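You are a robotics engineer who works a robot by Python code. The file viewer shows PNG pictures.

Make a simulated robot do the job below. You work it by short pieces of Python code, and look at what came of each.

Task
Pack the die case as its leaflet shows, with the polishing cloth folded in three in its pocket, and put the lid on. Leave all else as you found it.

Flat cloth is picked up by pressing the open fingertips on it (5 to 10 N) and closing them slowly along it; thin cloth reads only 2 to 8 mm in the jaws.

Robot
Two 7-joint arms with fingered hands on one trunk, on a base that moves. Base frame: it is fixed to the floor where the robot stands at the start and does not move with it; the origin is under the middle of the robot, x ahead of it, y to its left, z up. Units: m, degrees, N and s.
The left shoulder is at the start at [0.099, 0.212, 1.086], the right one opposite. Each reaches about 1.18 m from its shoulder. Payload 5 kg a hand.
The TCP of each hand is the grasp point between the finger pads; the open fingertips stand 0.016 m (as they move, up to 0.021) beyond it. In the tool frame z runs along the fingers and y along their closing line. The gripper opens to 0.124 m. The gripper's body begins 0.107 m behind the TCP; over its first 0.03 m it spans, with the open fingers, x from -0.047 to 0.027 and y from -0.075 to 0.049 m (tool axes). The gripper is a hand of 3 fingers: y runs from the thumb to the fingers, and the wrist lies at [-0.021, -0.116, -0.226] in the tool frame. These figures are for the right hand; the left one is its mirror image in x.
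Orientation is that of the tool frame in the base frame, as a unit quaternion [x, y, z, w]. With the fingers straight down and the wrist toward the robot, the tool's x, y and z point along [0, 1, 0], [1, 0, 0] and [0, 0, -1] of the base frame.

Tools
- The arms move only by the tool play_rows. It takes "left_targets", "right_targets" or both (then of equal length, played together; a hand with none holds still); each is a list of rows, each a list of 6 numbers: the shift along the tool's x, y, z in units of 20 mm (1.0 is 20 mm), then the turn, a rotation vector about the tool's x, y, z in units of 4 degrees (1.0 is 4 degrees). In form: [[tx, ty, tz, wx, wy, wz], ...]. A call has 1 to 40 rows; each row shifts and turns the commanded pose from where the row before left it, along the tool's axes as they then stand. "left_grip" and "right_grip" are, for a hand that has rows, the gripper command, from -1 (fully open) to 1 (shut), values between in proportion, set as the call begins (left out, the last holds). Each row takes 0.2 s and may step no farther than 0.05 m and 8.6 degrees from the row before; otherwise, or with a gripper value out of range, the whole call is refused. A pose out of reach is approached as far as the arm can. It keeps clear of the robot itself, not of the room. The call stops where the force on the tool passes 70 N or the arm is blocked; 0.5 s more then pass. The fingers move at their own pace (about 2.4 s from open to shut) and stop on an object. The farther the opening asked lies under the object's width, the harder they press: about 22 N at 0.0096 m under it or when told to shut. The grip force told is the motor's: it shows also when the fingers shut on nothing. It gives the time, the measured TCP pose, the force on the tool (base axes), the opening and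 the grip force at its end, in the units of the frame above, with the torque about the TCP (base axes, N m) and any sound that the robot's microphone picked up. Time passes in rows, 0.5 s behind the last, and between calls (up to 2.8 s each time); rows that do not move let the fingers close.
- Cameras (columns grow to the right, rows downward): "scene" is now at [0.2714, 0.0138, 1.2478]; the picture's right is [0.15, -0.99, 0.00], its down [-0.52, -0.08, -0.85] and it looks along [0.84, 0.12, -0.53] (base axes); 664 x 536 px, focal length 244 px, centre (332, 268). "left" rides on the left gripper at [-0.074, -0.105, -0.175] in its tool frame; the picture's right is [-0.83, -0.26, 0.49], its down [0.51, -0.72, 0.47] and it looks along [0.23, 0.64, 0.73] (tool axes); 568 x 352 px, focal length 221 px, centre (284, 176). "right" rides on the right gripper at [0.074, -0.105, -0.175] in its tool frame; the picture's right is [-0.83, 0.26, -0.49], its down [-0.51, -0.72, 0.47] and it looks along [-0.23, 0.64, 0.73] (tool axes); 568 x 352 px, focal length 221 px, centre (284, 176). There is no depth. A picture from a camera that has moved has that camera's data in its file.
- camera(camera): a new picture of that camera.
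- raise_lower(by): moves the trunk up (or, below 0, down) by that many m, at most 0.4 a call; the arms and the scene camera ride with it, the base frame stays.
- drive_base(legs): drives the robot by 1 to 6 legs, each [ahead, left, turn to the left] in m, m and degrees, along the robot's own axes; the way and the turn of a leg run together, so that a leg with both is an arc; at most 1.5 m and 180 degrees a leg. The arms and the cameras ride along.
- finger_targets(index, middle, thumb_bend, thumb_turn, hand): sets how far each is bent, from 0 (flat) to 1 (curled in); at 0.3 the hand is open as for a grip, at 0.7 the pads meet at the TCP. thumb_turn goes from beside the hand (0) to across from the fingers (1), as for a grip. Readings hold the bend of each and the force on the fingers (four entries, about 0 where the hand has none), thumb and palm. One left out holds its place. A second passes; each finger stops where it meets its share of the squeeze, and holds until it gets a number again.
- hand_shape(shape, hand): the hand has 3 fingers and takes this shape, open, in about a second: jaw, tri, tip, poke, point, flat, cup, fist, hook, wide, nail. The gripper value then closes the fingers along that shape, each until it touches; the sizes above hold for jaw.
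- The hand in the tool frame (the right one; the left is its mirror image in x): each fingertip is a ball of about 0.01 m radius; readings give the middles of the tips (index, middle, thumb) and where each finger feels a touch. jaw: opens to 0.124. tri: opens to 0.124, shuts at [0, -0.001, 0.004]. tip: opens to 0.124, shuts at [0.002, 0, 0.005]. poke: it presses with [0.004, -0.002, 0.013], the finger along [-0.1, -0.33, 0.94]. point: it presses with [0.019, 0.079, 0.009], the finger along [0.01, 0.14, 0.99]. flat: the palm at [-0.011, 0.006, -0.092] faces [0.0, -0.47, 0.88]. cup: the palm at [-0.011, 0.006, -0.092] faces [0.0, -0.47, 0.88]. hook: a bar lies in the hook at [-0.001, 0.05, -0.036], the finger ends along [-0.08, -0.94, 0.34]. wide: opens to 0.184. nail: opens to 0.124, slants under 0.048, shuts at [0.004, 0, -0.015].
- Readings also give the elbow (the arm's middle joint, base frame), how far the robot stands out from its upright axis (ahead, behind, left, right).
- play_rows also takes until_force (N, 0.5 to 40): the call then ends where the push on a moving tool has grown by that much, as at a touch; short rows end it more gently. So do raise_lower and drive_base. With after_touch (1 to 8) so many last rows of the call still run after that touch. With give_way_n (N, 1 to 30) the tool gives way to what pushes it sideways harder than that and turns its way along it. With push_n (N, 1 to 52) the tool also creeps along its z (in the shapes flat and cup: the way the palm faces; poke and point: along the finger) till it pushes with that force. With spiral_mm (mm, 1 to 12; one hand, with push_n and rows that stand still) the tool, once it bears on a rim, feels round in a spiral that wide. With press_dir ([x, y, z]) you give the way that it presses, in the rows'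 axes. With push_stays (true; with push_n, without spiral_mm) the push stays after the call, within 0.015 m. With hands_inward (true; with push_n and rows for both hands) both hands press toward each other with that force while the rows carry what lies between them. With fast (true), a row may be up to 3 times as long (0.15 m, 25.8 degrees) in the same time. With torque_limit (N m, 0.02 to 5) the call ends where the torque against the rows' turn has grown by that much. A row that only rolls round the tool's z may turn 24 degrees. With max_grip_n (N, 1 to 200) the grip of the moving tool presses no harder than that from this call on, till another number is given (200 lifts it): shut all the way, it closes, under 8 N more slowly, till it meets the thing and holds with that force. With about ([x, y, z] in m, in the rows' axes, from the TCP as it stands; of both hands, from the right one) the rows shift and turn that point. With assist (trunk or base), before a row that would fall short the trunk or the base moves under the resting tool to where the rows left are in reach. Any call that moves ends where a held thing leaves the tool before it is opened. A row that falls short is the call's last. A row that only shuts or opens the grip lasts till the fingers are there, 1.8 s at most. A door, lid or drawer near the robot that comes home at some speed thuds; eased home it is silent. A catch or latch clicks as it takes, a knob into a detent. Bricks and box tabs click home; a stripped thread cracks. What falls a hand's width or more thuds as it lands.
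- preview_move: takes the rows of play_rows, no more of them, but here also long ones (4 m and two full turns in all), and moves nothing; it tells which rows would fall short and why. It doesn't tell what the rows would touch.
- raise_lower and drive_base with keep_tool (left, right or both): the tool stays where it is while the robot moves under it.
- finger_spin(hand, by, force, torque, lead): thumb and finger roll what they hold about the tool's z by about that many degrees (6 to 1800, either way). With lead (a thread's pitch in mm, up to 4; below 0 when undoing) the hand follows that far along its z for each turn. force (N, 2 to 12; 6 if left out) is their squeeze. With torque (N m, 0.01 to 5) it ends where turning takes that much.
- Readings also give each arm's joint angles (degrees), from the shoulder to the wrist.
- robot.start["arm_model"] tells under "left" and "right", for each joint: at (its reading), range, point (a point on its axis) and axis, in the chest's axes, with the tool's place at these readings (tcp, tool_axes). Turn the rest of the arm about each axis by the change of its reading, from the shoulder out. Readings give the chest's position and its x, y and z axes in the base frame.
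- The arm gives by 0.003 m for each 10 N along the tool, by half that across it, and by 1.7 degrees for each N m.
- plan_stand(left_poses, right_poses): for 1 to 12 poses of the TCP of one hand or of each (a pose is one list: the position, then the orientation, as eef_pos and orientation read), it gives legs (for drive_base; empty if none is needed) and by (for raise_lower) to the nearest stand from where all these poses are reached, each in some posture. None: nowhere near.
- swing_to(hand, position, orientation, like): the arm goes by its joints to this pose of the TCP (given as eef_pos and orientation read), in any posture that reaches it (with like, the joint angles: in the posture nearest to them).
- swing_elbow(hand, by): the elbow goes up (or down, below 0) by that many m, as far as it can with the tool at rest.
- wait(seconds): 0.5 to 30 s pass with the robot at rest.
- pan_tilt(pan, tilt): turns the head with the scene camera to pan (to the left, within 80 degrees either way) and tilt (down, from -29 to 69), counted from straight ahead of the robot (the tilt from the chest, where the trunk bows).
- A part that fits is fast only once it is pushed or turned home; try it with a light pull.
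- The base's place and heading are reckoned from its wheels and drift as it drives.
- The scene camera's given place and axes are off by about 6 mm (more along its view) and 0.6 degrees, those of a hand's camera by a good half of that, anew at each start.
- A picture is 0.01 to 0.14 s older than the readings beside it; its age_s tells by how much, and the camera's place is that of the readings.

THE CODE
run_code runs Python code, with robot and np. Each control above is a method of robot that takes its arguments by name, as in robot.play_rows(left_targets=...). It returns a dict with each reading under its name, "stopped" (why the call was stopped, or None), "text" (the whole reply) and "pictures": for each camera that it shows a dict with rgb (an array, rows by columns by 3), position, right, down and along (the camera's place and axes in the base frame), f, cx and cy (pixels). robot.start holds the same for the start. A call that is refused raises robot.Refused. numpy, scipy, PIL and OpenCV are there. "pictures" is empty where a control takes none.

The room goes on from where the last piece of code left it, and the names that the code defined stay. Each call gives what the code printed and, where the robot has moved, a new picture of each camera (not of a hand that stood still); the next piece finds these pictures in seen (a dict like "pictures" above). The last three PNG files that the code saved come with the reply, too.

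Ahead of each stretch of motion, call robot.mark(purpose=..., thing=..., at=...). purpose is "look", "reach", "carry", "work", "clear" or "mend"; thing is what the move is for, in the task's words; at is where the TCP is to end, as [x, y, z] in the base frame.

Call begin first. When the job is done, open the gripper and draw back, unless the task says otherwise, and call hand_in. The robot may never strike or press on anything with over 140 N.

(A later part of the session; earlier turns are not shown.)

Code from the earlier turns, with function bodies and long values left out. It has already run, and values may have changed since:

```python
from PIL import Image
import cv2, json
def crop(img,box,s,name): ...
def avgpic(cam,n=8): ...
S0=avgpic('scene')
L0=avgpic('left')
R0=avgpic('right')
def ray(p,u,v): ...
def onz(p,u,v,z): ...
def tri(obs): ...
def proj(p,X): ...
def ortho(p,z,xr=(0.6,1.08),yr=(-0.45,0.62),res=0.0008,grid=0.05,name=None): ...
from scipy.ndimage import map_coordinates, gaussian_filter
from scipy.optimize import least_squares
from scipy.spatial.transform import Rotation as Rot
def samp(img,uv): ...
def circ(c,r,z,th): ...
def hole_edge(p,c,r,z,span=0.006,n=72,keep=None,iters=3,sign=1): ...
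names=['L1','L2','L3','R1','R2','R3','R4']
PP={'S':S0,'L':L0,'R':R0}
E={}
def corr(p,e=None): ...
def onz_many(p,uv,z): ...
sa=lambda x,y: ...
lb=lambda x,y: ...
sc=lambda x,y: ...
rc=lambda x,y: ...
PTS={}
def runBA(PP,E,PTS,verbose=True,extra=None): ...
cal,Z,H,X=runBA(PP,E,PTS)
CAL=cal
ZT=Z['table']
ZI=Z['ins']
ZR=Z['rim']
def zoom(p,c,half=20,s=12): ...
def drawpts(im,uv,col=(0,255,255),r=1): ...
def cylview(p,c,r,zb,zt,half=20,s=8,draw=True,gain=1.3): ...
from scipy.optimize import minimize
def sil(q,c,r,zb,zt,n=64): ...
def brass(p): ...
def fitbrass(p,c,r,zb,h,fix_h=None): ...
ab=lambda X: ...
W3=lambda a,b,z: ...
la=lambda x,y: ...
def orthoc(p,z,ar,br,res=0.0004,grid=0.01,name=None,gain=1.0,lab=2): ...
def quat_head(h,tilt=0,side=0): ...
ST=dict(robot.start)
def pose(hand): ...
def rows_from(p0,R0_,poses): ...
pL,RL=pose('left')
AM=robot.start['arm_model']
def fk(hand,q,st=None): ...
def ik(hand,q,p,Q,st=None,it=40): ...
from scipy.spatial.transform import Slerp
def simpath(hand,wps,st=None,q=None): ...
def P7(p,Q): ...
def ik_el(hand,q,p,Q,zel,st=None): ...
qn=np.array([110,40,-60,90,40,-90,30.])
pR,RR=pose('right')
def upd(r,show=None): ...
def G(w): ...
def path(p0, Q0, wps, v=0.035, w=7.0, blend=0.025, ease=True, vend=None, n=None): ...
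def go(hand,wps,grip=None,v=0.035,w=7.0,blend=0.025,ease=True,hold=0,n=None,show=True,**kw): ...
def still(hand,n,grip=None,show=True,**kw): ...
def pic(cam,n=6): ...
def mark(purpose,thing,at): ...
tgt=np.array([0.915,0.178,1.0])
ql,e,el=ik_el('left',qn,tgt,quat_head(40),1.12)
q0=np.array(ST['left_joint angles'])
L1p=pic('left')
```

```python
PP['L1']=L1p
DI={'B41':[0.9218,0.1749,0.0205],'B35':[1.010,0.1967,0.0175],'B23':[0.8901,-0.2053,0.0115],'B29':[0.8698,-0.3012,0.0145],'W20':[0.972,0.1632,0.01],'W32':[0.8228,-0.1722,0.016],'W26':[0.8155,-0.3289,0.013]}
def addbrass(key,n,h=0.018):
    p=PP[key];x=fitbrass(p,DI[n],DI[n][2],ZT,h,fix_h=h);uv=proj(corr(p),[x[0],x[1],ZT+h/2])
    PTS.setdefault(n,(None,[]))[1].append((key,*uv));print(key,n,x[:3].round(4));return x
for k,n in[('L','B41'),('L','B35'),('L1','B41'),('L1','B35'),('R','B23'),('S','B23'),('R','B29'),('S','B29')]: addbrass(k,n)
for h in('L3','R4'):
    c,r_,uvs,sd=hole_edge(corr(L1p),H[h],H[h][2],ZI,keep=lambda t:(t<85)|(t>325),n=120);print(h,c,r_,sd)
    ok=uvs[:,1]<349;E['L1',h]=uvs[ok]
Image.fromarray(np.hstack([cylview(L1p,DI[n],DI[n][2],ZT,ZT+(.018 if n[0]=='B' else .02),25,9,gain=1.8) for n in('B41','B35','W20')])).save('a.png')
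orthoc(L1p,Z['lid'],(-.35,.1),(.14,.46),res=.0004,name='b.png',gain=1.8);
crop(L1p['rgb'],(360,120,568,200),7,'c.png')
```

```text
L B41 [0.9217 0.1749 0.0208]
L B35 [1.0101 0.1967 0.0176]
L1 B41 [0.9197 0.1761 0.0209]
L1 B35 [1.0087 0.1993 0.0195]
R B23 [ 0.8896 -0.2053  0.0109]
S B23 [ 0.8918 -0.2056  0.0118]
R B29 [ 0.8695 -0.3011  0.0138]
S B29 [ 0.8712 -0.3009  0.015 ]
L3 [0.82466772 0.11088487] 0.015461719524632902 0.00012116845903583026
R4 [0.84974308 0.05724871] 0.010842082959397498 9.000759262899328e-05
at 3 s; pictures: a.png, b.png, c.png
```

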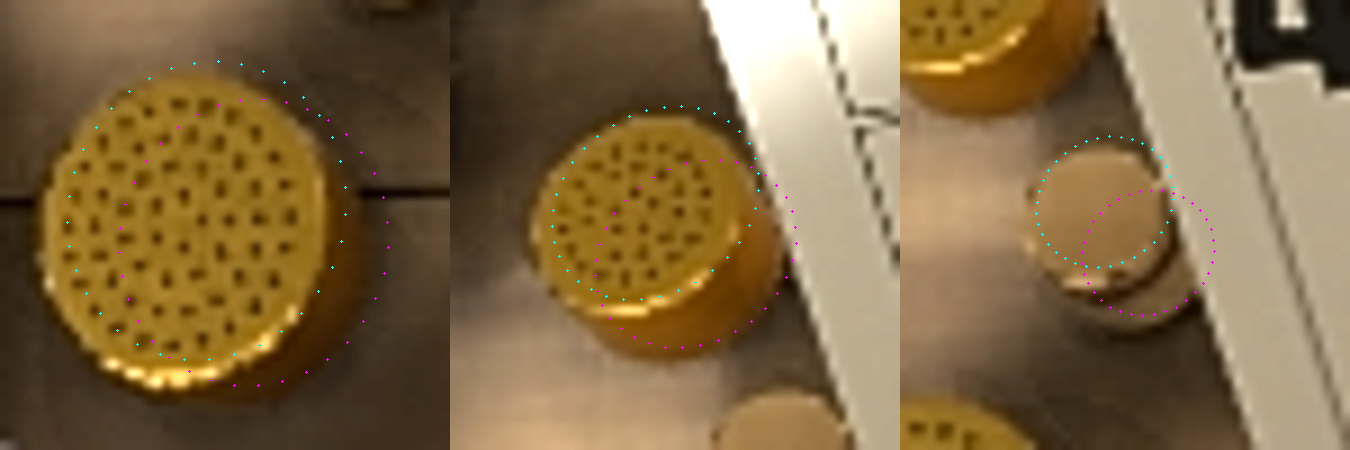

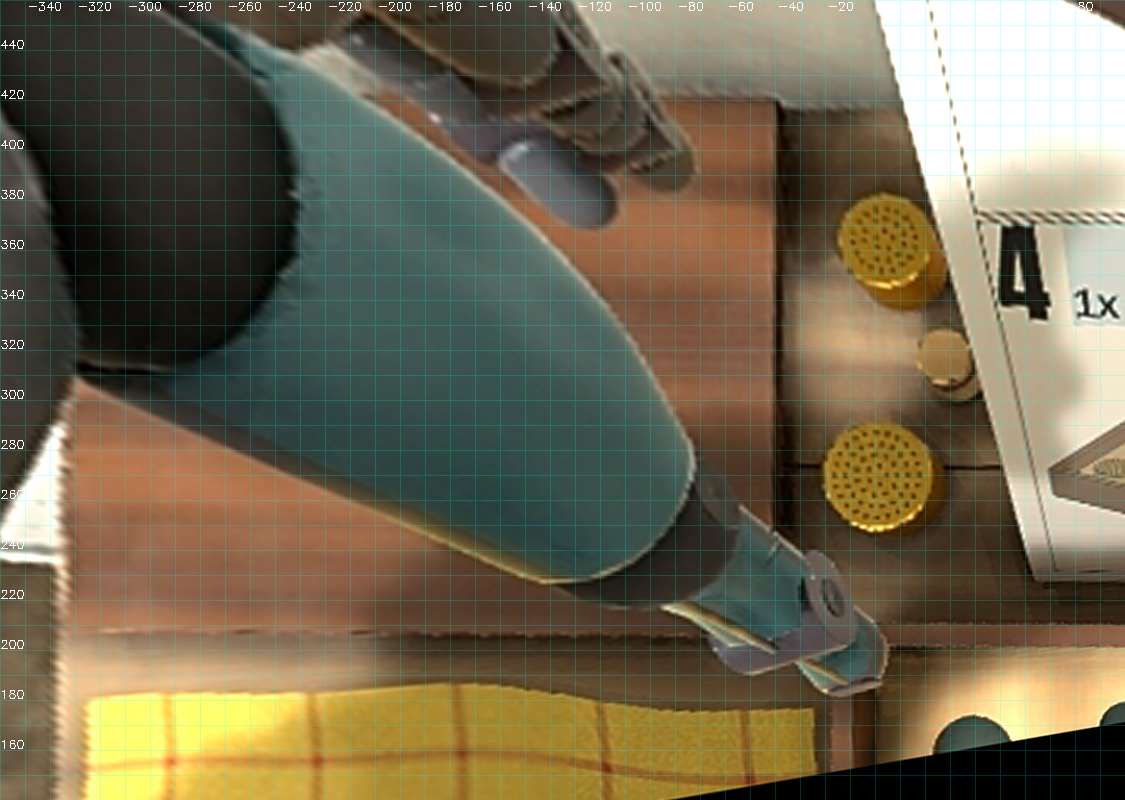

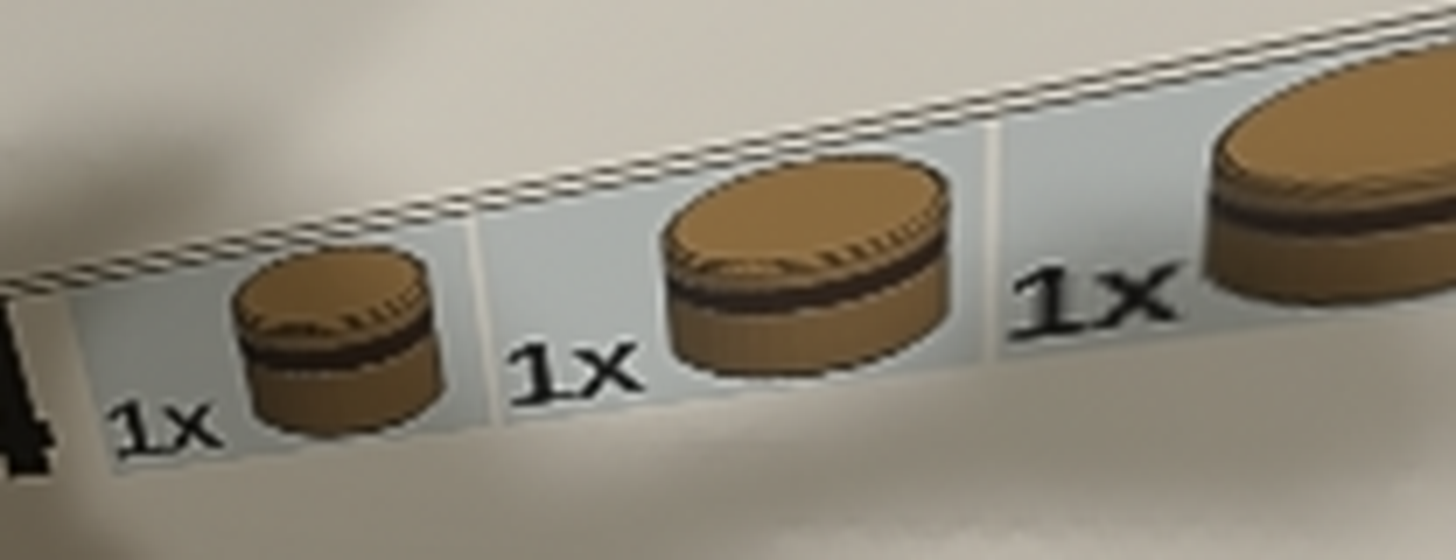

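```python
from scipy.ndimage import spline_filter
def fitcyl(p,c,r,zb,h,free_r=False,free_z=False,search=0.003,mask=None,top_w=0.0,sat=0.35):
    q=corr(p);Lg=[spline_filter(gaussian_filter(np.log(p['rgb'][...,i].astype(float)+10),0.4),3) for i in range(3)]
    sm=lambda uv:np.stack([map_coordinates(g,[uv[:,1]-.5,uv[:,0]-.5],order=3,prefilter=False,mode='nearest') for g in Lg],1)
    def cost(x):
        x=np.array(x)/1000
        C,N=sil(q,x[:2],x[2] if free_r else r,zb,zb+h,96)
        if mask is not None: m=mask(C);C=C[m];N=N[m]
        d=np.linalg.norm(sm(C-0.5*N)-sm(C+0.5*N),axis=1)
        return -np.mean(np.tanh(d/sat))
    g=np.arange(-search,search+1e-9,0.0005)*1000
    best=min(((cost([c[0]*1000+a,c[1]*1000+b,r*1000]),a,b) for a in g for b in g))
    x0=np.array([c[0]*1000+best[1],c[1]*1000+best[2],r*1000])
    s=minimize(cost,x0,method='Nelder-Mead',options=dict(initial_simplex=np.vstack([x0,x0+np.eye(3)*.4]),xatol=.01,fatol=1e-6))
    x=s.x/1000
    if not free_r:x[2]=r
    return x
HH={n:(0.018 if n[0]=='B' else 0.018) for n in DI}
for n in DI: PTS.pop(n,None)
def addcyl(key,n,free_r=True,**kw):
    p=PP[key];h=HH[n];x=fitcyl(p,DI[n],DI[n][2],ZT,h,free_r=free_r,**kw);uv=proj(corr(p),[x[0],x[1],ZT+h/2])
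    ob=PTS.setdefault(n,('mid',[]))[1];ob[:]=[o for o in ob if o[0]!=key];ob.append((key,*uv));print(key,n,x.round(4));return x
ims=[]
for k,n in[('L','B41'),('L','B35'),('L','W20'),('L1','B41'),('L1','B35'),('L1','W20'),('R','B23'),('R','B29'),('R','W32'),('R','W26'),('S','B23'),('S','B29')]:
    x=addcyl(k,n);hf=dict(L=20,L1=25,R=12,S=12)[k];ims.append(cv2.resize(cylview(PP[k],x,x[2],ZT,ZT+HH[n],hf,int(300/hf/2)+1,gain=1.6),(280,280)))
Image.fromarray(np.vstack([np.hstack(ims[:6]),np.hstack(ims[6:])])).save('a.png')
print(ST['left_eef_pos'],ST['left_orientation'],L1p['position'])
```

```text
L B41 [0.9208 0.1751 0.0207]
L B35 [1.0099 0.1968 0.0178]
L W20 [0.9739 0.1621 0.0103]
L1 B41 [0.9187 0.1777 0.0211]
L1 B35 [1.0078 0.1989 0.018 ]
L1 W20 [0.9704 0.1649 0.0099]
R B23 [ 0.8892 -0.205   0.0115]
R B29 [ 0.8697 -0.3009  0.0144]
R W32 [ 0.8244 -0.1716  0.0167]
R W26 [ 0.8177 -0.3297  0.0132]
S B23 [ 0.8927 -0.2064  0.012 ]
S B29 [ 0.8713 -0.3013  0.0145]
[0.916, 0.178, 1.0] [0.422, 0.907, -0.001, -0.002] [0.8843 0.0545 1.1754]
at 3 s; pictures: a.png
```

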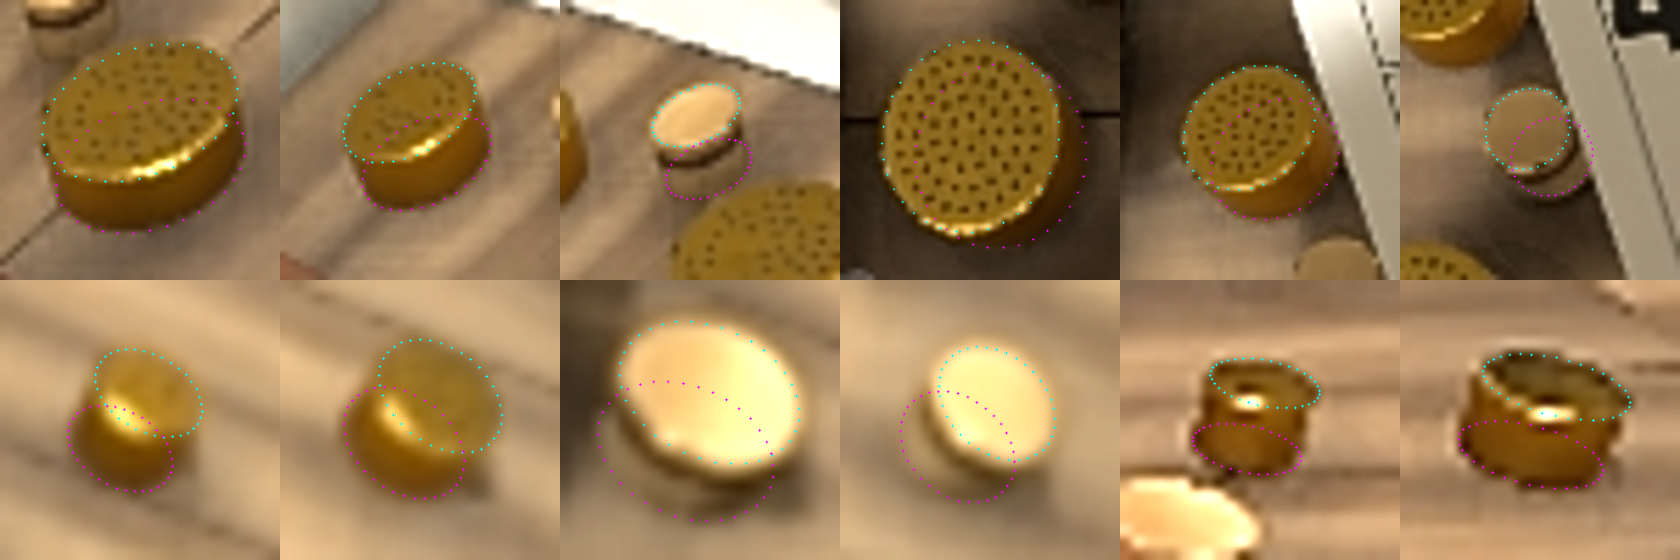

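```python
EXTRA=[]
PN={}
def corr(p,e=None,pn=None):
    if e is None: e=CAL[p['cam']]
    if pn is None: pn=p.get('pn',np.zeros(6))
    e=e+pn
    Rm=np.stack([p['right'],p['down'],p['along']],1)
    U,_,Vt=np.linalg.svd(Rm);Rm=U@Vt
    q=dict(p);q['position']=np.array(p['position'])+Rm@e[:3]
    R2=Rm@Rot.from_rotvec(e[3:]).as_matrix()
    q['right'],q['down'],q['along']=R2.T
    return q
def runBA(verbose=True):
    global CAL,Z,H,X,ZT,ZI,ZR
    pn=list(PTS); planes=['ins','cloth','lid','rim','table','mid'];ks=list(PP)
    z0=dict(Z);z0.setdefault('mid',ZT+.009)
    x0=[CAL['scene'],CAL['left'],CAL['right'],[z0[k] for k in planes]]+[H[h] for h in names]+[PP[k].get('pn',np.zeros(6)) for k in ks]
    for n in pn:
        pl,ob=PTS[n]
        x0.append(onz(corr(PP[ob[0][0]]),*ob[0][1:],z0[pl]) if pl else tri([(corr(PP[o[0]]),*o[1:]) for o in ob])[0])
    x0=np.concatenate([np.array(a,float) for a in x0]);nk=45+6*len(ks)
    def un(x):
        cal=dict(scene=x[:6],left=x[6:12],right=x[12:18]);Z=dict(zip(planes,x[18:24]))
        H=dict(zip(names,x[24:45].reshape(7,3)));N=dict(zip(ks,x[45:nk].reshape(-1,6)));X=dict(zip(pn,x[nk:].reshape(-1,3)));return cal,Z,H,N,X
    def f(x):
        cal,Z,H,N,X=un(x);r=[]
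        Q={k:corr(p,cal[p['cam']],N[k]) for k,p in PP.items()}
        r.append(cal['scene']/np.array([.004,.004,.007,.007,.007,.007]))
        for c in('left','right'): r.append(cal[c]/np.array([.0022,.0022,.004,.004,.004,.004]))
        for k in ks: r.append(N[k]/np.array([.0003]*3+[.0008]*3))
        for (k,h),uv in E.items():
            w=onz_many(Q[k],uv,Z['ins']);d=np.linalg.norm(w-Q[k]['position'],axis=1)
            e=(np.hypot(w[:,0]-H[h][0],w[:,1]-H[h][1])-H[h][2])/d*Q[k]['f']
            r.append(e/0.2/np.sqrt(max(len(uv)/8,1)))
        for n in pn:
            pl,ob=PTS[n]
            for k,u,v in ob: r.append((proj(Q[k],X[n])-[u,v])/(0.3 if n[0]=='g' or n in DI else 0.6))
            if pl: r.append([(X[n][2]-Z[pl])/0.0004])
        r.append([(Z['cloth']-Z['table']-0.002)/0.001,(Z['mid']-Z['table']-0.009)/0.0007])
        for ex in EXTRA: r.append(np.atleast_1d(ex(cal,Z,H,X)))
        return np.concatenate(r)
    s=least_squares(f,x0,loss='soft_l1',x_scale=0.001,max_nfev=25)
    CAL,Z,H,N,X=un(s.x)
    for k in ks:PP[k]['pn']=N[k]
    ZT=Z['table'];ZI=Z['ins'];ZR=Z['rim']
    for n in DI:
        if n in X: DI[n][:2]=X[n][:2]
    sd=np.sqrt(np.diag(np.linalg.inv(s.jac.T@s.jac)))
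    if verbose:
        print('cost',round(s.cost,1),len(s.fun))
        for c in CAL: print(c,(CAL[c][:3]*1000).round(1),np.degrees(CAL[c][3:]).round(2))
        print({k:float(round(v,4)) for k,v in Z.items()},'sd',sd[[18,24,25]].round(4))
        print({h:(H[h][:2].round(4).tolist(),float(round(2*H[h][2],4))) for h in H})
        print({n:X[n].round(4).tolist() for n in X if n[0]!='g'})
import time;t0=time.time();runBA();print(time.time()-t0)
```

```text
cost 65.3 1452
scene [-0.9  1.6 -0.8] [-0.13 -0.19  0.33]
left [ 1.3  2.  -2.8] [-0.08  0.12  0.32]
right [ 1.2 -4.7  1.8] [0.29 0.07 0.14]
{'ins': 0.9257, 'cloth': 0.9032, 'lid': 0.9119, 'rim': 0.9422, 'table': 0.9018, 'mid': 0.9112} sd [0.0028 0.002  0.0016]
{'L1': ([0.7113, 0.0784], 0.0422), 'L2': ([0.7693, 0.0942], 0.0365), 'L3': ([0.8253, 0.1095], 0.0305), 'R1': ([0.7169, 0.0199], 0.0244), 'R2': ([0.7611, 0.0319], 0.0331), 'R3': ([0.8088, 0.0449], 0.0274), 'R4': ([0.8503, 0.0561], 0.0212)}
{'clBR': [0.8203, 0.1845, 0.9035], 'lidFR': [0.8474, 0.2031, 0.9119], 'lidBR': [1.0521, 0.2582, 0.9119], 'BL': [0.8591, 0.165, 0.9422], 'BR': [0.9324, -0.1029, 0.9423], 'FR': [0.7321, -0.1596, 0.9422], 'tFR': [0.7746, -0.3939, 0.9018], 'leafTR': [1.1494, -0.2567, 1.1682], 'leafBR': [1.012, -0.2985, 0.9018], 'BLb': [0.8611, 0.1647, 0.9018], 'B41': [0.9184, 0.1751, 0.9112], 'B35': [1.0068, 0.1964, 0.9111], 'W20': [0.9698, 0.1625, 0.9113], 'B23': [0.887, -0.2044, 0.9112], 'B29': [0.8676, -0.2995, 0.9112], 'W32': [0.8223, -0.1711, 0.9112], 'W26': [0.8158, -0.3283, 0.9112]}
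6.368625164031982
at 3 s; pictures: none, as the robot has not moved
```

```python
np.set_printoptions(suppress=True)
OFF={'left':np.array([0.0036,0.0012,0]),'right':np.array([-0.0036,0.0012,0])}
def tcp_for(hand,c,z,Q,off=None):
    o=OFF[hand] if off is None else off
    return np.array([c[0],c[1],z])-Q.apply([o[0],o[1],0])
Q=quat_head(52)
go('left',[(tcp_for('left',DI['B41'],0.966,Q),Q)],grip=G(0.052),n=6,hold=1)
L2p=pic('left');Sp=pic('scene')
crop(L2p['rgb'],(170,100,420,352),4,'a.png');crop(Sp['rgb'],(270,160,360,260),10,'b.png')
```

```text
left t 4.7 pos [0.9194 0.1721 0.9653] ab [0.0094 0.2674] head 52.1 z [ 0.005  0.002 -1.   ] F [-0.9, -0.1, 0.4] M [0.01, 0.02, -0.05] w 0.0537 gf 6.7
   q [125.0, 28.4, -75.3, 80.7, 48.1, -109.2, 92.5] elbow [0.539, 0.4068, 1.0883] ff [0.0, 0.0, 0.0, 0.0, 0.0, 0.0] tips [[-0.0078, 0.0348, 0.0044], [0.0146, 0.0356, 0.0056], [0.0003, -0.038, 0.0029]]
    ["left joints allow a turn about the tool's z of: [180.0, -80.0]"]
at 5 s; pictures: scene, left, a.png, b.png
```

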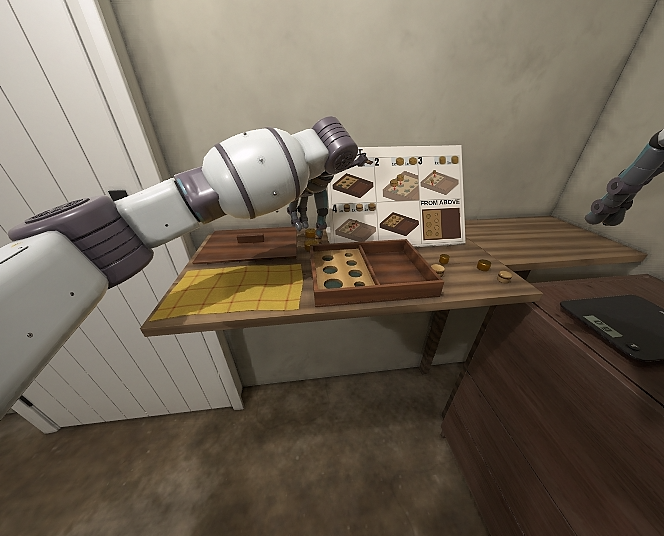

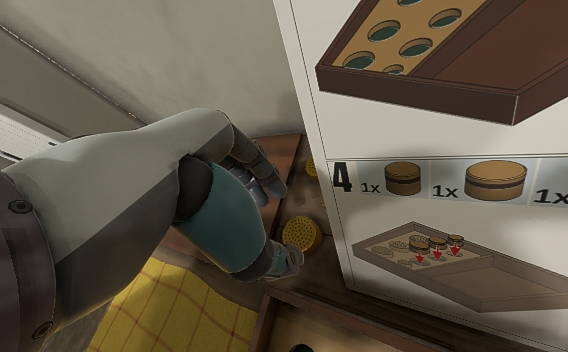

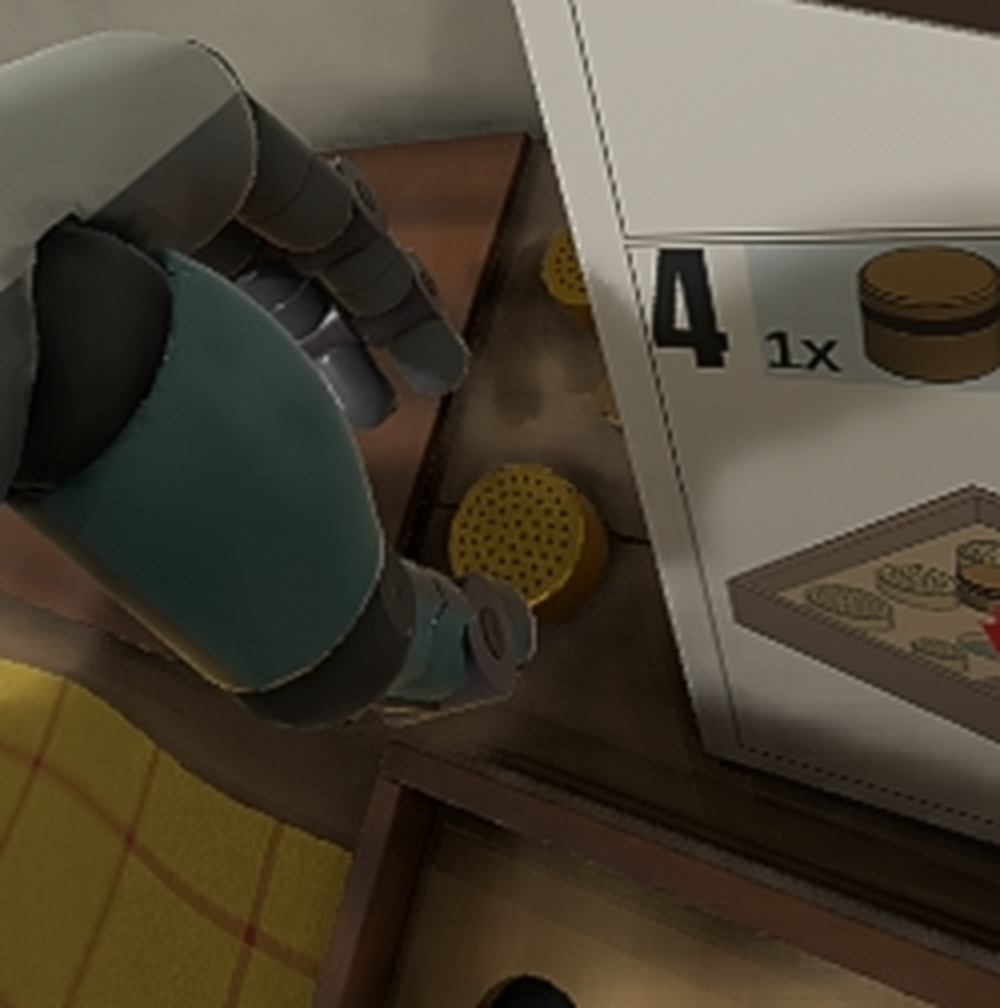

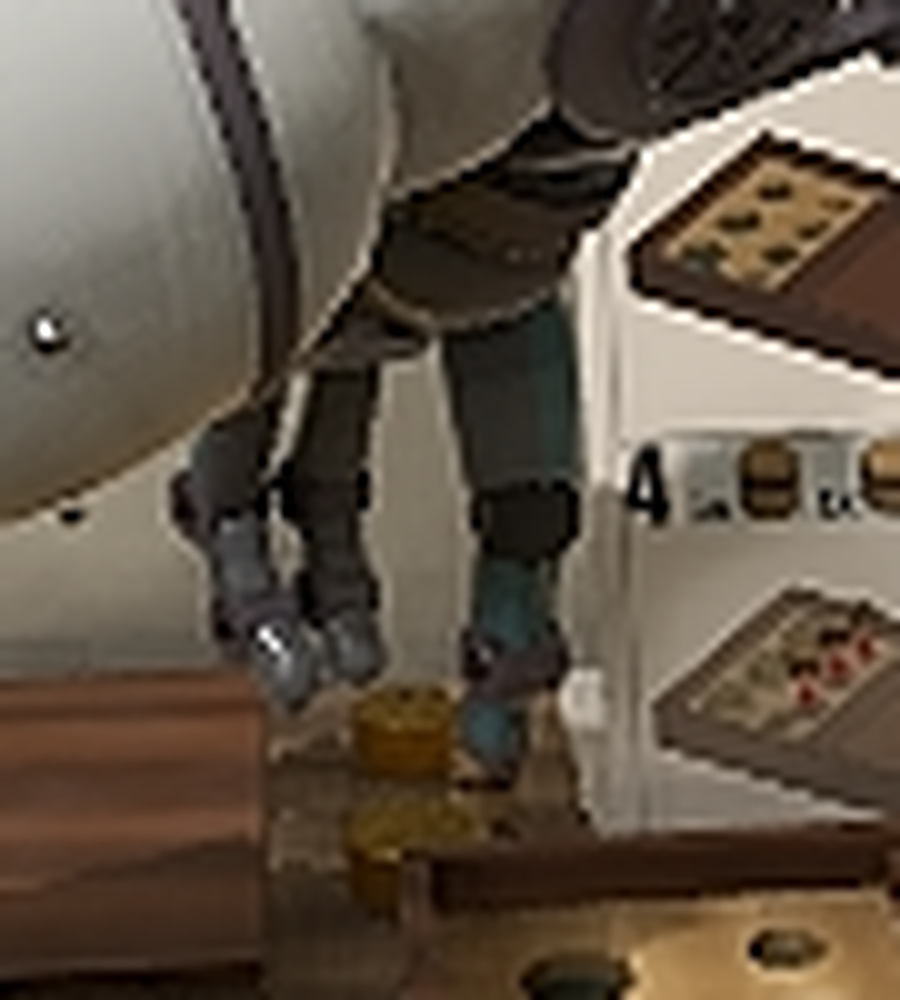

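```python
def totool(p,X): t,Q=p['tcp'];return Q.inv().apply(np.asarray(X)-t)
q2=corr(L2p);qs=corr(Sp)
a=lambda x,y:(170+x/4,100+y/4);b=lambda x,y:(270+x/10,160+y/10)
for nm,u1,u2 in [('thumb hub',a(492,637),b(562,662)),('thumb mcp hub',a(395,603),b(577,515)),('idx dip hub',a(425,280),b(378,590)),('idx pip hub',a(362,187),b(372,490))]:
    Xx,res=tri([(q2,*u1),(qs,*u2)]);print(nm,totool(L2p,Xx).round(4),res)
t,Q=L2p['tcp']
def tipdraw(p,pt,c,half,s,gain=1.5):
    q=corr(p);im,T=zoom(q,c,half,s);im=np.clip(im*gain,0,255).astype(np.uint8);t,Q=pt['tcp']
    for tp in pt['tips']:
        Wt=t+Q.apply(tp);uv=T(proj(q,Wt));rr=0.01/((Wt-q['position'])@q['along'])*q['f']*s
        cv2.circle(im,(int(uv[0]),int(uv[1])),int(rr),(0,255,0),1)
    return im
Image.fromarray(np.hstack([tipdraw(L2p,L2p,(285,230),60,6),tipdraw(Sp,L2p,(310,225),30,12)])).save('a.png')
PP['L2']=L2p
x=addcyl('L2','B41',mask=lambda C:C[:,1]<243)
PTS['lidBR'][1].append(('L2',*a(526,133)));PTS['BL'][1].append(('L2',*a(388,744)))
PTS['lidBR'][1].append(('L1',594/2,300/2))
runBA()
```

```text
thumb hub [-0.0102 -0.0503 -0.0225] [0.002 0.002]
thumb mcp hub [-0.014  -0.0545 -0.0643] [0.001 0.001]
idx dip hub [-0.0186  0.0413 -0.0166] [0.002 0.002]
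idx pip hub [-0.0227  0.0471 -0.0466] [0.0032 0.0032]
L2 B41 [0.9167 0.1758 0.021 ]
cost 68.7 1466
scene [-0.4  2.5 -2.4] [-0.14 -0.15  0.34]
left [ 2.2  2.6 -3.7] [-0.06  0.11  0.34]
right [ 1.8 -3.   1. ] [0.28 0.09 0.16]
{'ins': 0.9253, 'cloth': 0.9028, 'lid': 0.9112, 'rim': 0.942, 'table': 0.9016, 'mid': 0.911} sd [0.0031 0.0018 0.0016]
{'L1': ([0.7102, 0.0775], 0.0422), 'L2': ([0.7683, 0.0932], 0.0365), 'L3': ([0.8243, 0.1085], 0.0305), 'R1': ([0.7157, 0.0188], 0.0244), 'R2': ([0.76, 0.0309], 0.0331), 'R3': ([0.8077, 0.0438], 0.0275), 'R4': ([0.8493, 0.0551], 0.0212)}
{'clBR': [0.8194, 0.1835, 0.9031], 'lidFR': [0.8465, 0.2022, 0.9112], 'lidBR': [1.052, 0.2569, 0.9112], 'BL': [0.8581, 0.1642, 0.942], 'BR': [0.9312, -0.1042, 0.9421], 'FR': [0.7307, -0.1609, 0.942], 'tFR': [0.7731, -0.3954, 0.9015], 'leafTR': [1.1483, -0.2582, 1.1682], 'leafBR': [1.0108, -0.3, 0.9016], 'BLb': [0.8601, 0.1638, 0.9016], 'B41': [0.9171, 0.1742, 0.911], 'B35': [1.0059, 0.1955, 0.9109], 'W20': [0.9689, 0.1615, 0.9111], 'B23': [0.8857, -0.2058, 0.911], 'B29': [0.8662, -0.3009, 0.9109], 'W32': [0.821, -0.1725, 0.911], 'W26': [0.8144, -0.3298, 0.911]}
at 5 s; pictures: a.png
```

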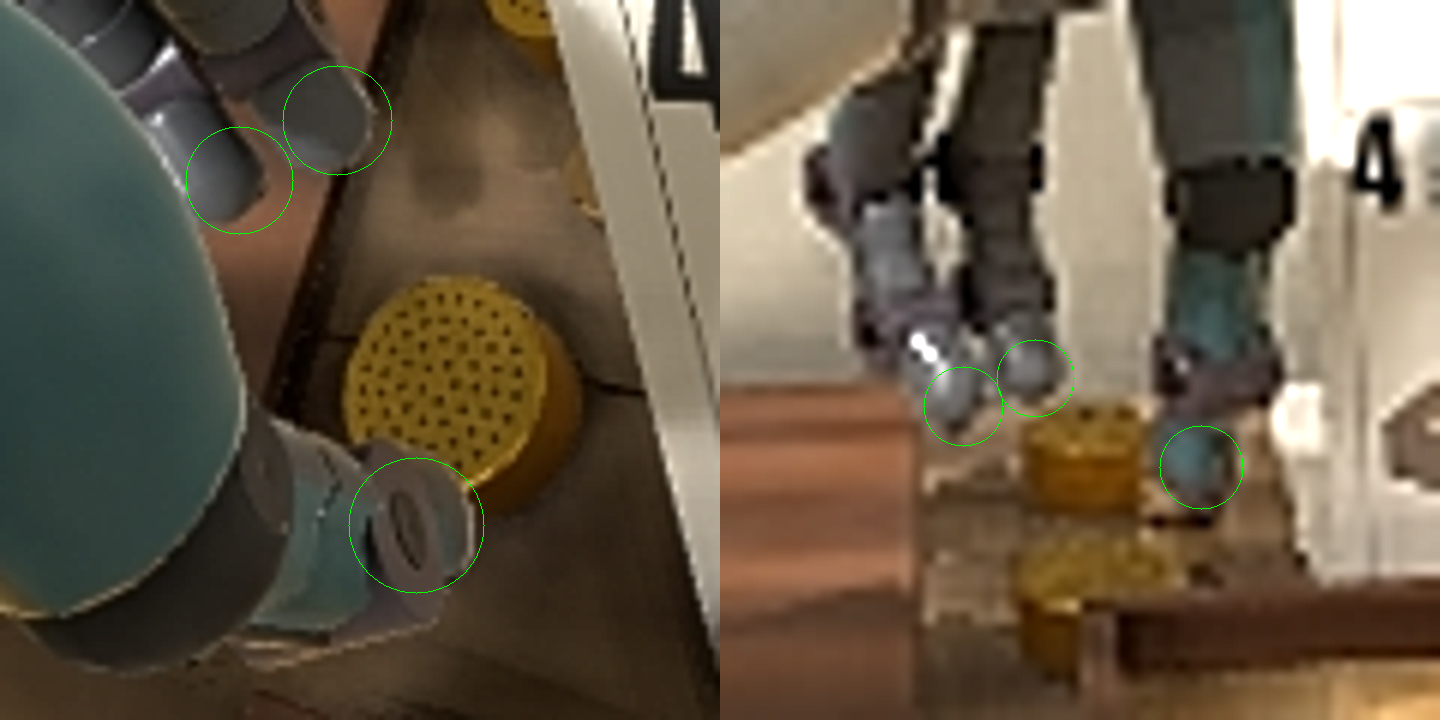

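```python
def rows_to(hand,poses,start=None):
    p0,Q0=start or pose(hand);return rows_from(p0,Q0,poses)
def play(hand,poses,grip=None,extra=[],show=True,**kw):
    a={hand+'_targets':rows_to(hand,poses)+extra}
    if grip is not None:a[hand+'_grip']=grip
    return upd(robot.play_rows(**a,**kw),hand if show else None)
Q=quat_head(52);p0,Q0=pose('left')
pt=tcp_for('left',DI['B41'],0.924,Q)
ps=path(p0,Q0,[(pt,Q)],n=8,ease=False)
ps=[(np.array([*(p0[:2]+(pt[:2]-p0[:2])*min(1,(i+1)/3)),p[2]]),q) for i,(p,q) in enumerate(ps)]
ps+=[(pt-[0,0,0.001*i],Q) for i in range(1,14)]
r=play('left',ps,until_force=2.0)
```

```text
STOPPED: stopped in row 18 (left hand): the force on the tool changed by as much as was asked; the commanded pose now lies on the row's line, as far along as the tool got
left t 8.8 pos [0.9193 0.1686 0.917 ] ab [0.0127 0.2664] head 51.9 z [-0.003 -0.008 -1.   ] F [0.4, 0.4, -1.0] M [-0.01, -0.05, 0.01] w 0.0523 gf 0.1
   q [122.1, 28.8, -76.4, 81.4, 47.3, -106.8, 94.4] elbow [0.5313, 0.4099, 1.0624] ff [0.2, 0.0, 0.0, 0.0, 0.1, 0.1] tips [[-0.0078, 0.0348, 0.0044], [0.0146, 0.0356, 0.0056], [0.0001, -0.0374, 0.0036]]
    ["left joints allow a turn about the tool's z of: [180.0, -90.0]", "stopped in row 18 (left hand): the force on the tool changed by as much as was asked; the commanded pose now lies on the row's line, as far along as the tool got"]
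at 9 s; pictures: scene, left
```

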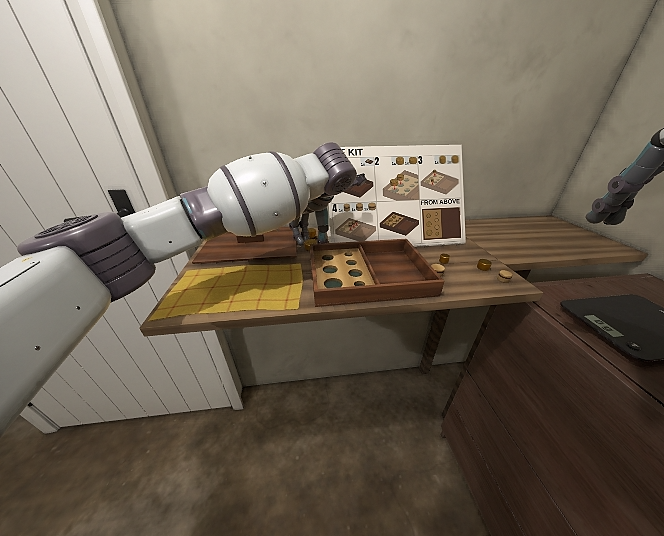

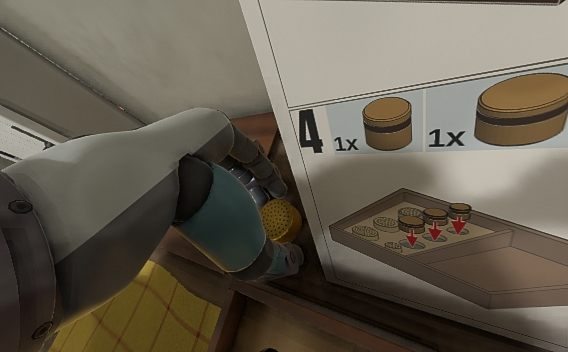

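```python
L3p=pic('left');PP['L3']=L3p
x=fitcyl(L3p,DI['B41'],.0207,ZT,.018,mask=lambda C:(C[:,0]>270)&(C[:,1]<238),search=.004)
print(x,totool(L3p,[x[0],x[1],ZT+.009]))
im1=cylview(L3p,x,x[2],ZT,ZT+.018,45,8,gain=2.2)
Image.fromarray(np.hstack([im1,tipdraw(L3p,L3p,(282,222),45,8,2.2)])).save('a.png')
t,Q=L3p['tcp'];print(Q.inv().apply(L3p['position']-t))
for p in (L1p,L2p): t,Q=p['tcp'];print(Q.inv().apply(p['position']-t))
print(fk('left',ST['left_joint angles'])[0],ST['chest position'],ST['robot x, y, heading'])
```

```text
[0.91802775 0.17286237 0.0207    ] [0.00364646 0.00261993 0.00640955]
[-0.07343157 -0.10293508 -0.1735352 ]
[-0.07356551 -0.10440782 -0.17524104]
[-0.07270884 -0.10392233 -0.17535035]
[0.91976265 0.17021803 0.91649864] [0.0831, 0.0003, 1.0968] [-0.0013, 0.0001, -0.2]
at 9 s; pictures: a.png
```

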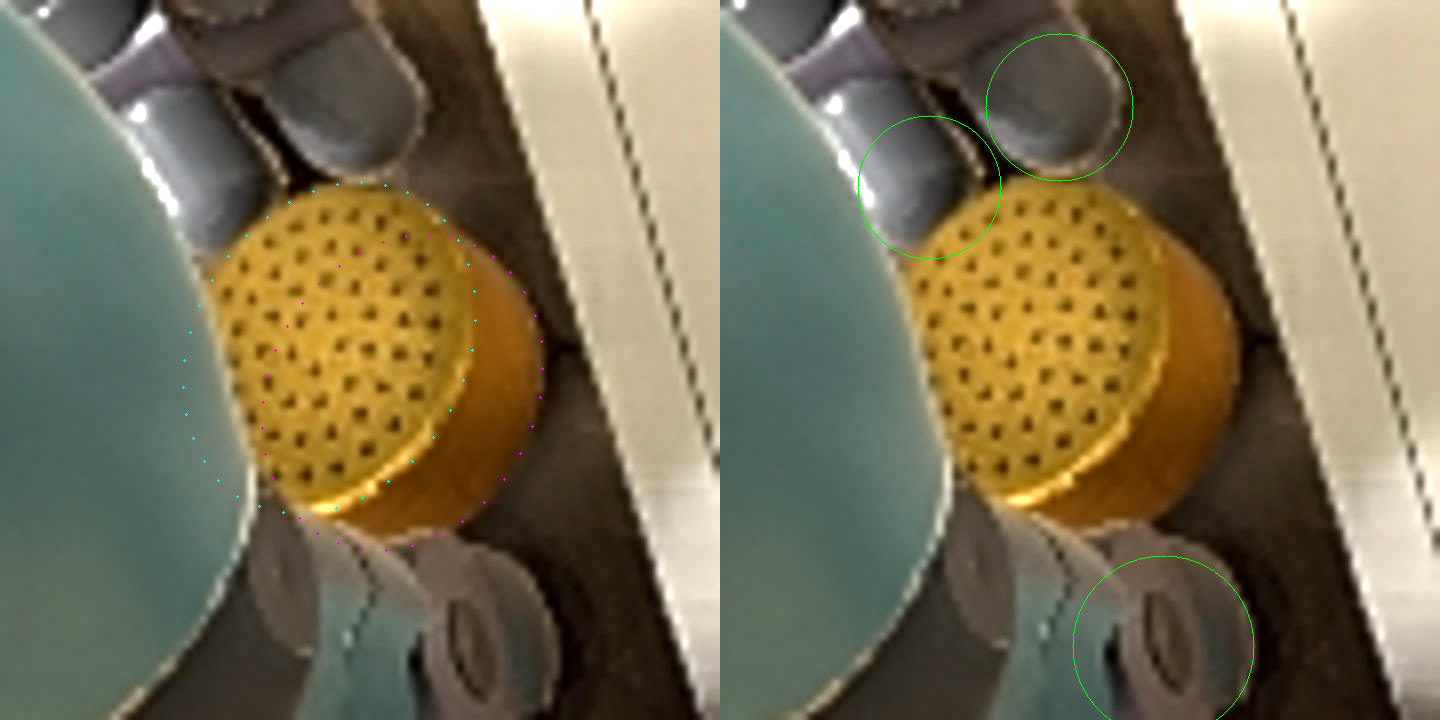

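```python
L0['tcp']=(np.array(robot.start['left_eef_pos']),Rot.from_quat(robot.start['left_orientation']))
R0['tcp']=(np.array(robot.start['right_eef_pos']),Rot.from_quat(robot.start['right_orientation']))
def camR(p): return Rot.from_matrix(np.stack([p['right'],p['down'],p['along']],1))
for p,Qc,pc in [(L0,quat_head(0),L0['tcp'][0]),(L1p,quat_head(40),np.array([.915,.178,1.]))]:
    print(np.degrees((Qc.inv()*camR(p)).as_rotvec()).round(2),Qc.inv().apply(p['position']-pc).round(4))
for p in(L0,L1p,L2p,L3p):
    print(np.degrees((p['tcp'][1].inv()*camR(p)).as_rotvec()).round(2),p['tcp'][1].inv().apply(p['position']-p['tcp'][0]).round(4))
RCn=quat_head(0).inv()*camR(L0);tCn=quat_head(0).inv().apply(L0['position']-L0['tcp'][0])
for p in(L0,L1p,L2p,L3p):
    Qt=camR(p)*RCn.inv();print((p['position']-Qt.apply(tCn)).round(4),Qt.apply([0,0,1]).round(4),p['tcp'][0],p['tcp'][1].apply([0,0,1]).round(4))
for i in range(3):
    r=robot.camera(camera='left');print(r['pictures']['left']['position'],r['pictures']['left']['along'],r.get('left_eef_pos'),r.get('left_orientation'))
print(r['text'])
print(seen['left']['position'],seen['left']['along'])
```

```text
[ -31.95  -48.96 -144.23] [-0.0736 -0.1048 -0.174 ]
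[ -32.04  -48.51 -144.12] [-0.0749 -0.1029 -0.1754]
[ -31.88  -49.1  -144.25] [-0.0734 -0.105  -0.174 ]
[ -31.85  -48.83 -144.05] [-0.0736 -0.1044 -0.1752]
[ -31.95  -48.79 -144.08] [-0.0727 -0.1039 -0.1754]
[ -31.96  -49.08 -144.13] [-0.0734 -0.1029 -0.1735]
[0.756  0.3685 1.0358] [ 0.  0. -1.] [0.756  0.3685 1.0358] [-0.0014  0.0014 -1.    ]
[0.9164 0.1781 1.0011] [-0.0063 -0.0007 -1.    ] [0.916 0.178 1.   ] [-0.0045 -0.0001 -1.    ]
[0.9191 0.1732 0.9666] [ 0.0025  0.002  -1.    ] [0.9194 0.1721 0.9653] [ 0.0051  0.0025 -1.    ]
[0.9206 0.1704 0.9167] [-0.0019 -0.0061 -1.    ] [0.9193 0.1686 0.917 ] [-0.0026 -0.0076 -1.    ]
[0.9141 0.0436 1.0915] [ 0.2112  0.6447 -0.7347] None None
[0.9141 0.0436 1.0915] [ 0.2112  0.6447 -0.7347] None None
[0.9141 0.0436 1.0915] [ 0.2112  0.6447 -0.7347] None None
taken
[0.9141 0.0436 1.0915] [ 0.2112  0.6447 -0.7347]
at 9 s; pictures: none, as the robot has not moved
```

```python
def rel(hand,d,rv=(0,0,0),n=1):
    Q=pose(hand)[1];return [[*map(float,Q.inv().apply(np.array(d)/n)/0.02),*map(float,Q.inv().apply(np.array(rv,float)/n)/4)]]*n
def raw(hand,rows,grip=None,show=True,**kw):
    a={hand+'_targets':rows}
    if grip is not None:a[hand+'_grip']=grip
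    return upd(robot.play_rows(**a,**kw),hand if show else None)
Z0=[[0.]*6]
r=raw('left',rel('left',[0,0,0.003])+Z0*4,grip=1.0,max_grip_n=15)
L4p=pic('left')
Image.fromarray(tipdraw(L4p,L4p,(282,222),45,8,2.2)).save('a.png')
```

```text
left t 10.3 pos [0.9195 0.1704 0.9192] ab [0.011  0.2671] head 51.9 z [-0.003 -0.008 -1.   ] F [0.6, -0.1, 1.3] M [0.02, 0.02, -0.01] w 0.0341 gf 11.2
   q [122.2, 28.8, -76.3, 81.4, 47.4, -106.9, 94.3] elbow [0.5336, 0.4146, 1.0621] ff [5.3, 1.9, 0.1, 0.1, 7.7, 0.1] tips [[-0.0092, 0.0258, 0.0046], [0.0147, 0.0268, 0.0051], [0.0, -0.0282, 0.0046]]
    ['left_mean force: [0.03, 0.08, 0.08]', 'left_touch: [[-0.0052, 0.0194, 0.0046], [0.013, 0.0188, 0.005], [-0.0001, -0.0203, 0.0037]]', 'right_mean force: [-0.09, 0.04, -0.02]', "left joints allow a turn about the tool's z of: [180.0, -90.0]"]
at 10 s; pictures: scene, left, a.png
```

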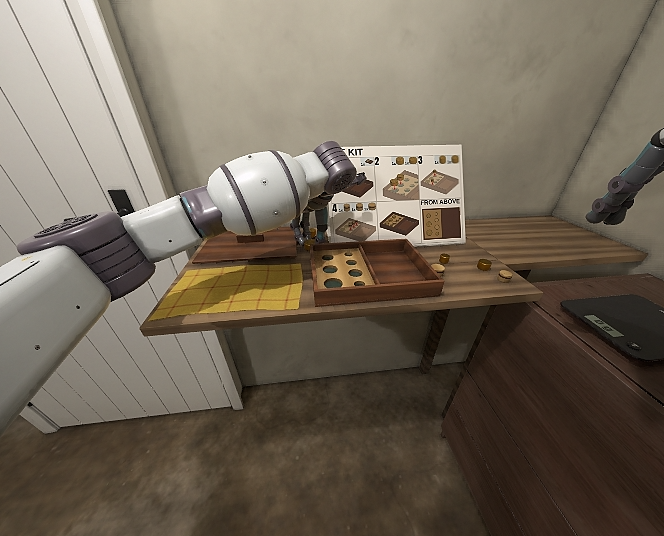

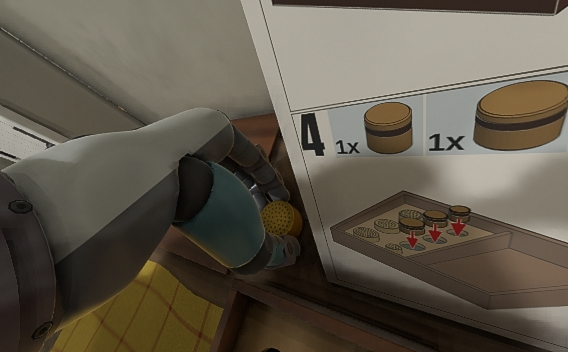

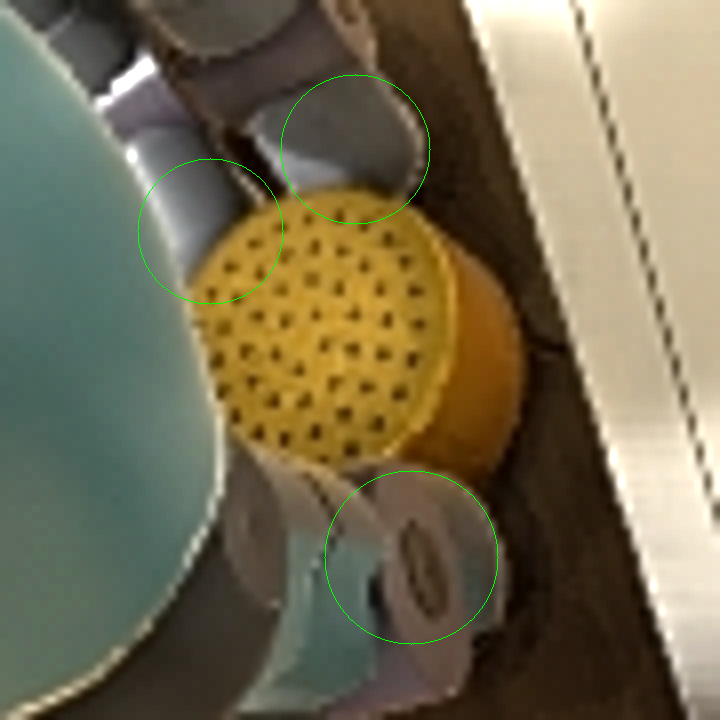

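```python
def circ3(T):
    T=np.array(T)[:,:2];A=2*(T[1:]-T[0]);b=(T[1:]**2).sum(1)-(T[0]**2).sum();c=np.linalg.solve(A,b);return c,np.linalg.norm(T[0]-c)
print(circ3(ST['left_touch']),circ3(ST['left_fingertips']))
def tcpcam(p):
    Qt=camR(p)*RCN[p['cam']].inv();return p['position']-Qt.apply(TCN[p['cam']]),Qt
RCN={'left':RCn,'right':quat_head(0).inv()*camR(R0)};TCN={'left':tCn,'right':quat_head(0).inv().apply(R0['position']-R0['tcp'][0])}
off=circ3(ST['left_touch'])[0]
Q=quat_head(-30);p0,Q0=pose('left')
hov=tcp_for('left',H['L1'],0.965,Q,off)
mark('carry','largest brass die',[hov[0],hov[1],0.94])
r=go('left',[(p0+[0,0,0.045],Q0),(p0+[-0.03,-0.005,0.07],quat_head(42)),(hov+[0.02,0.01,0.02],quat_head(-24)),(hov,Q)],v=0.035,hold=2)
L5p=pic('left');PP['L5']=L5p
crop(L5p['rgb'],(200,60,568,352),3,'a.png')
```

```text
(array([0.00328061, 0.00031187]), np.float64(0.020887258986639522)) (array([0.00384046, 0.000238  ]), np.float64(0.028696153446015747))
left t 14.3 pos [0.7082 0.0754 0.9652] ab [0.0465 0.0381] head -30.1 z [ 0.003  0.006 -1.   ] F [-0.5, 0.0, -0.3] M [-0.02, 0.01, 0.03] w 0.0339 gf 15.2
   q [119.1, 46.8, -67.5, 118.6, 69.9, -79.2, 39.8] elbow [0.4529, 0.5391, 1.0531] ff [10.1, 4.1, 0.0, 0.1, 13.5, 0.0] tips [[-0.0077, 0.0261, 0.0053], [0.0158, 0.0267, 0.0041], [0.0004, -0.0277, 0.0025]]
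    ['left_mean force: [0.12, -0.07, -0.67]', 'left_touch: [[-0.0059, 0.0193, 0.0053], [0.0122, 0.0182, 0.0041], [-0.0004, -0.0201, 0.0031]]', 'right_mean force: [0.0, -0.17, 0.2]', "left joints allow a turn about the tool's z of: [200.0, -150.0]"]
at 14 s; pictures: scene, left, a.png
```

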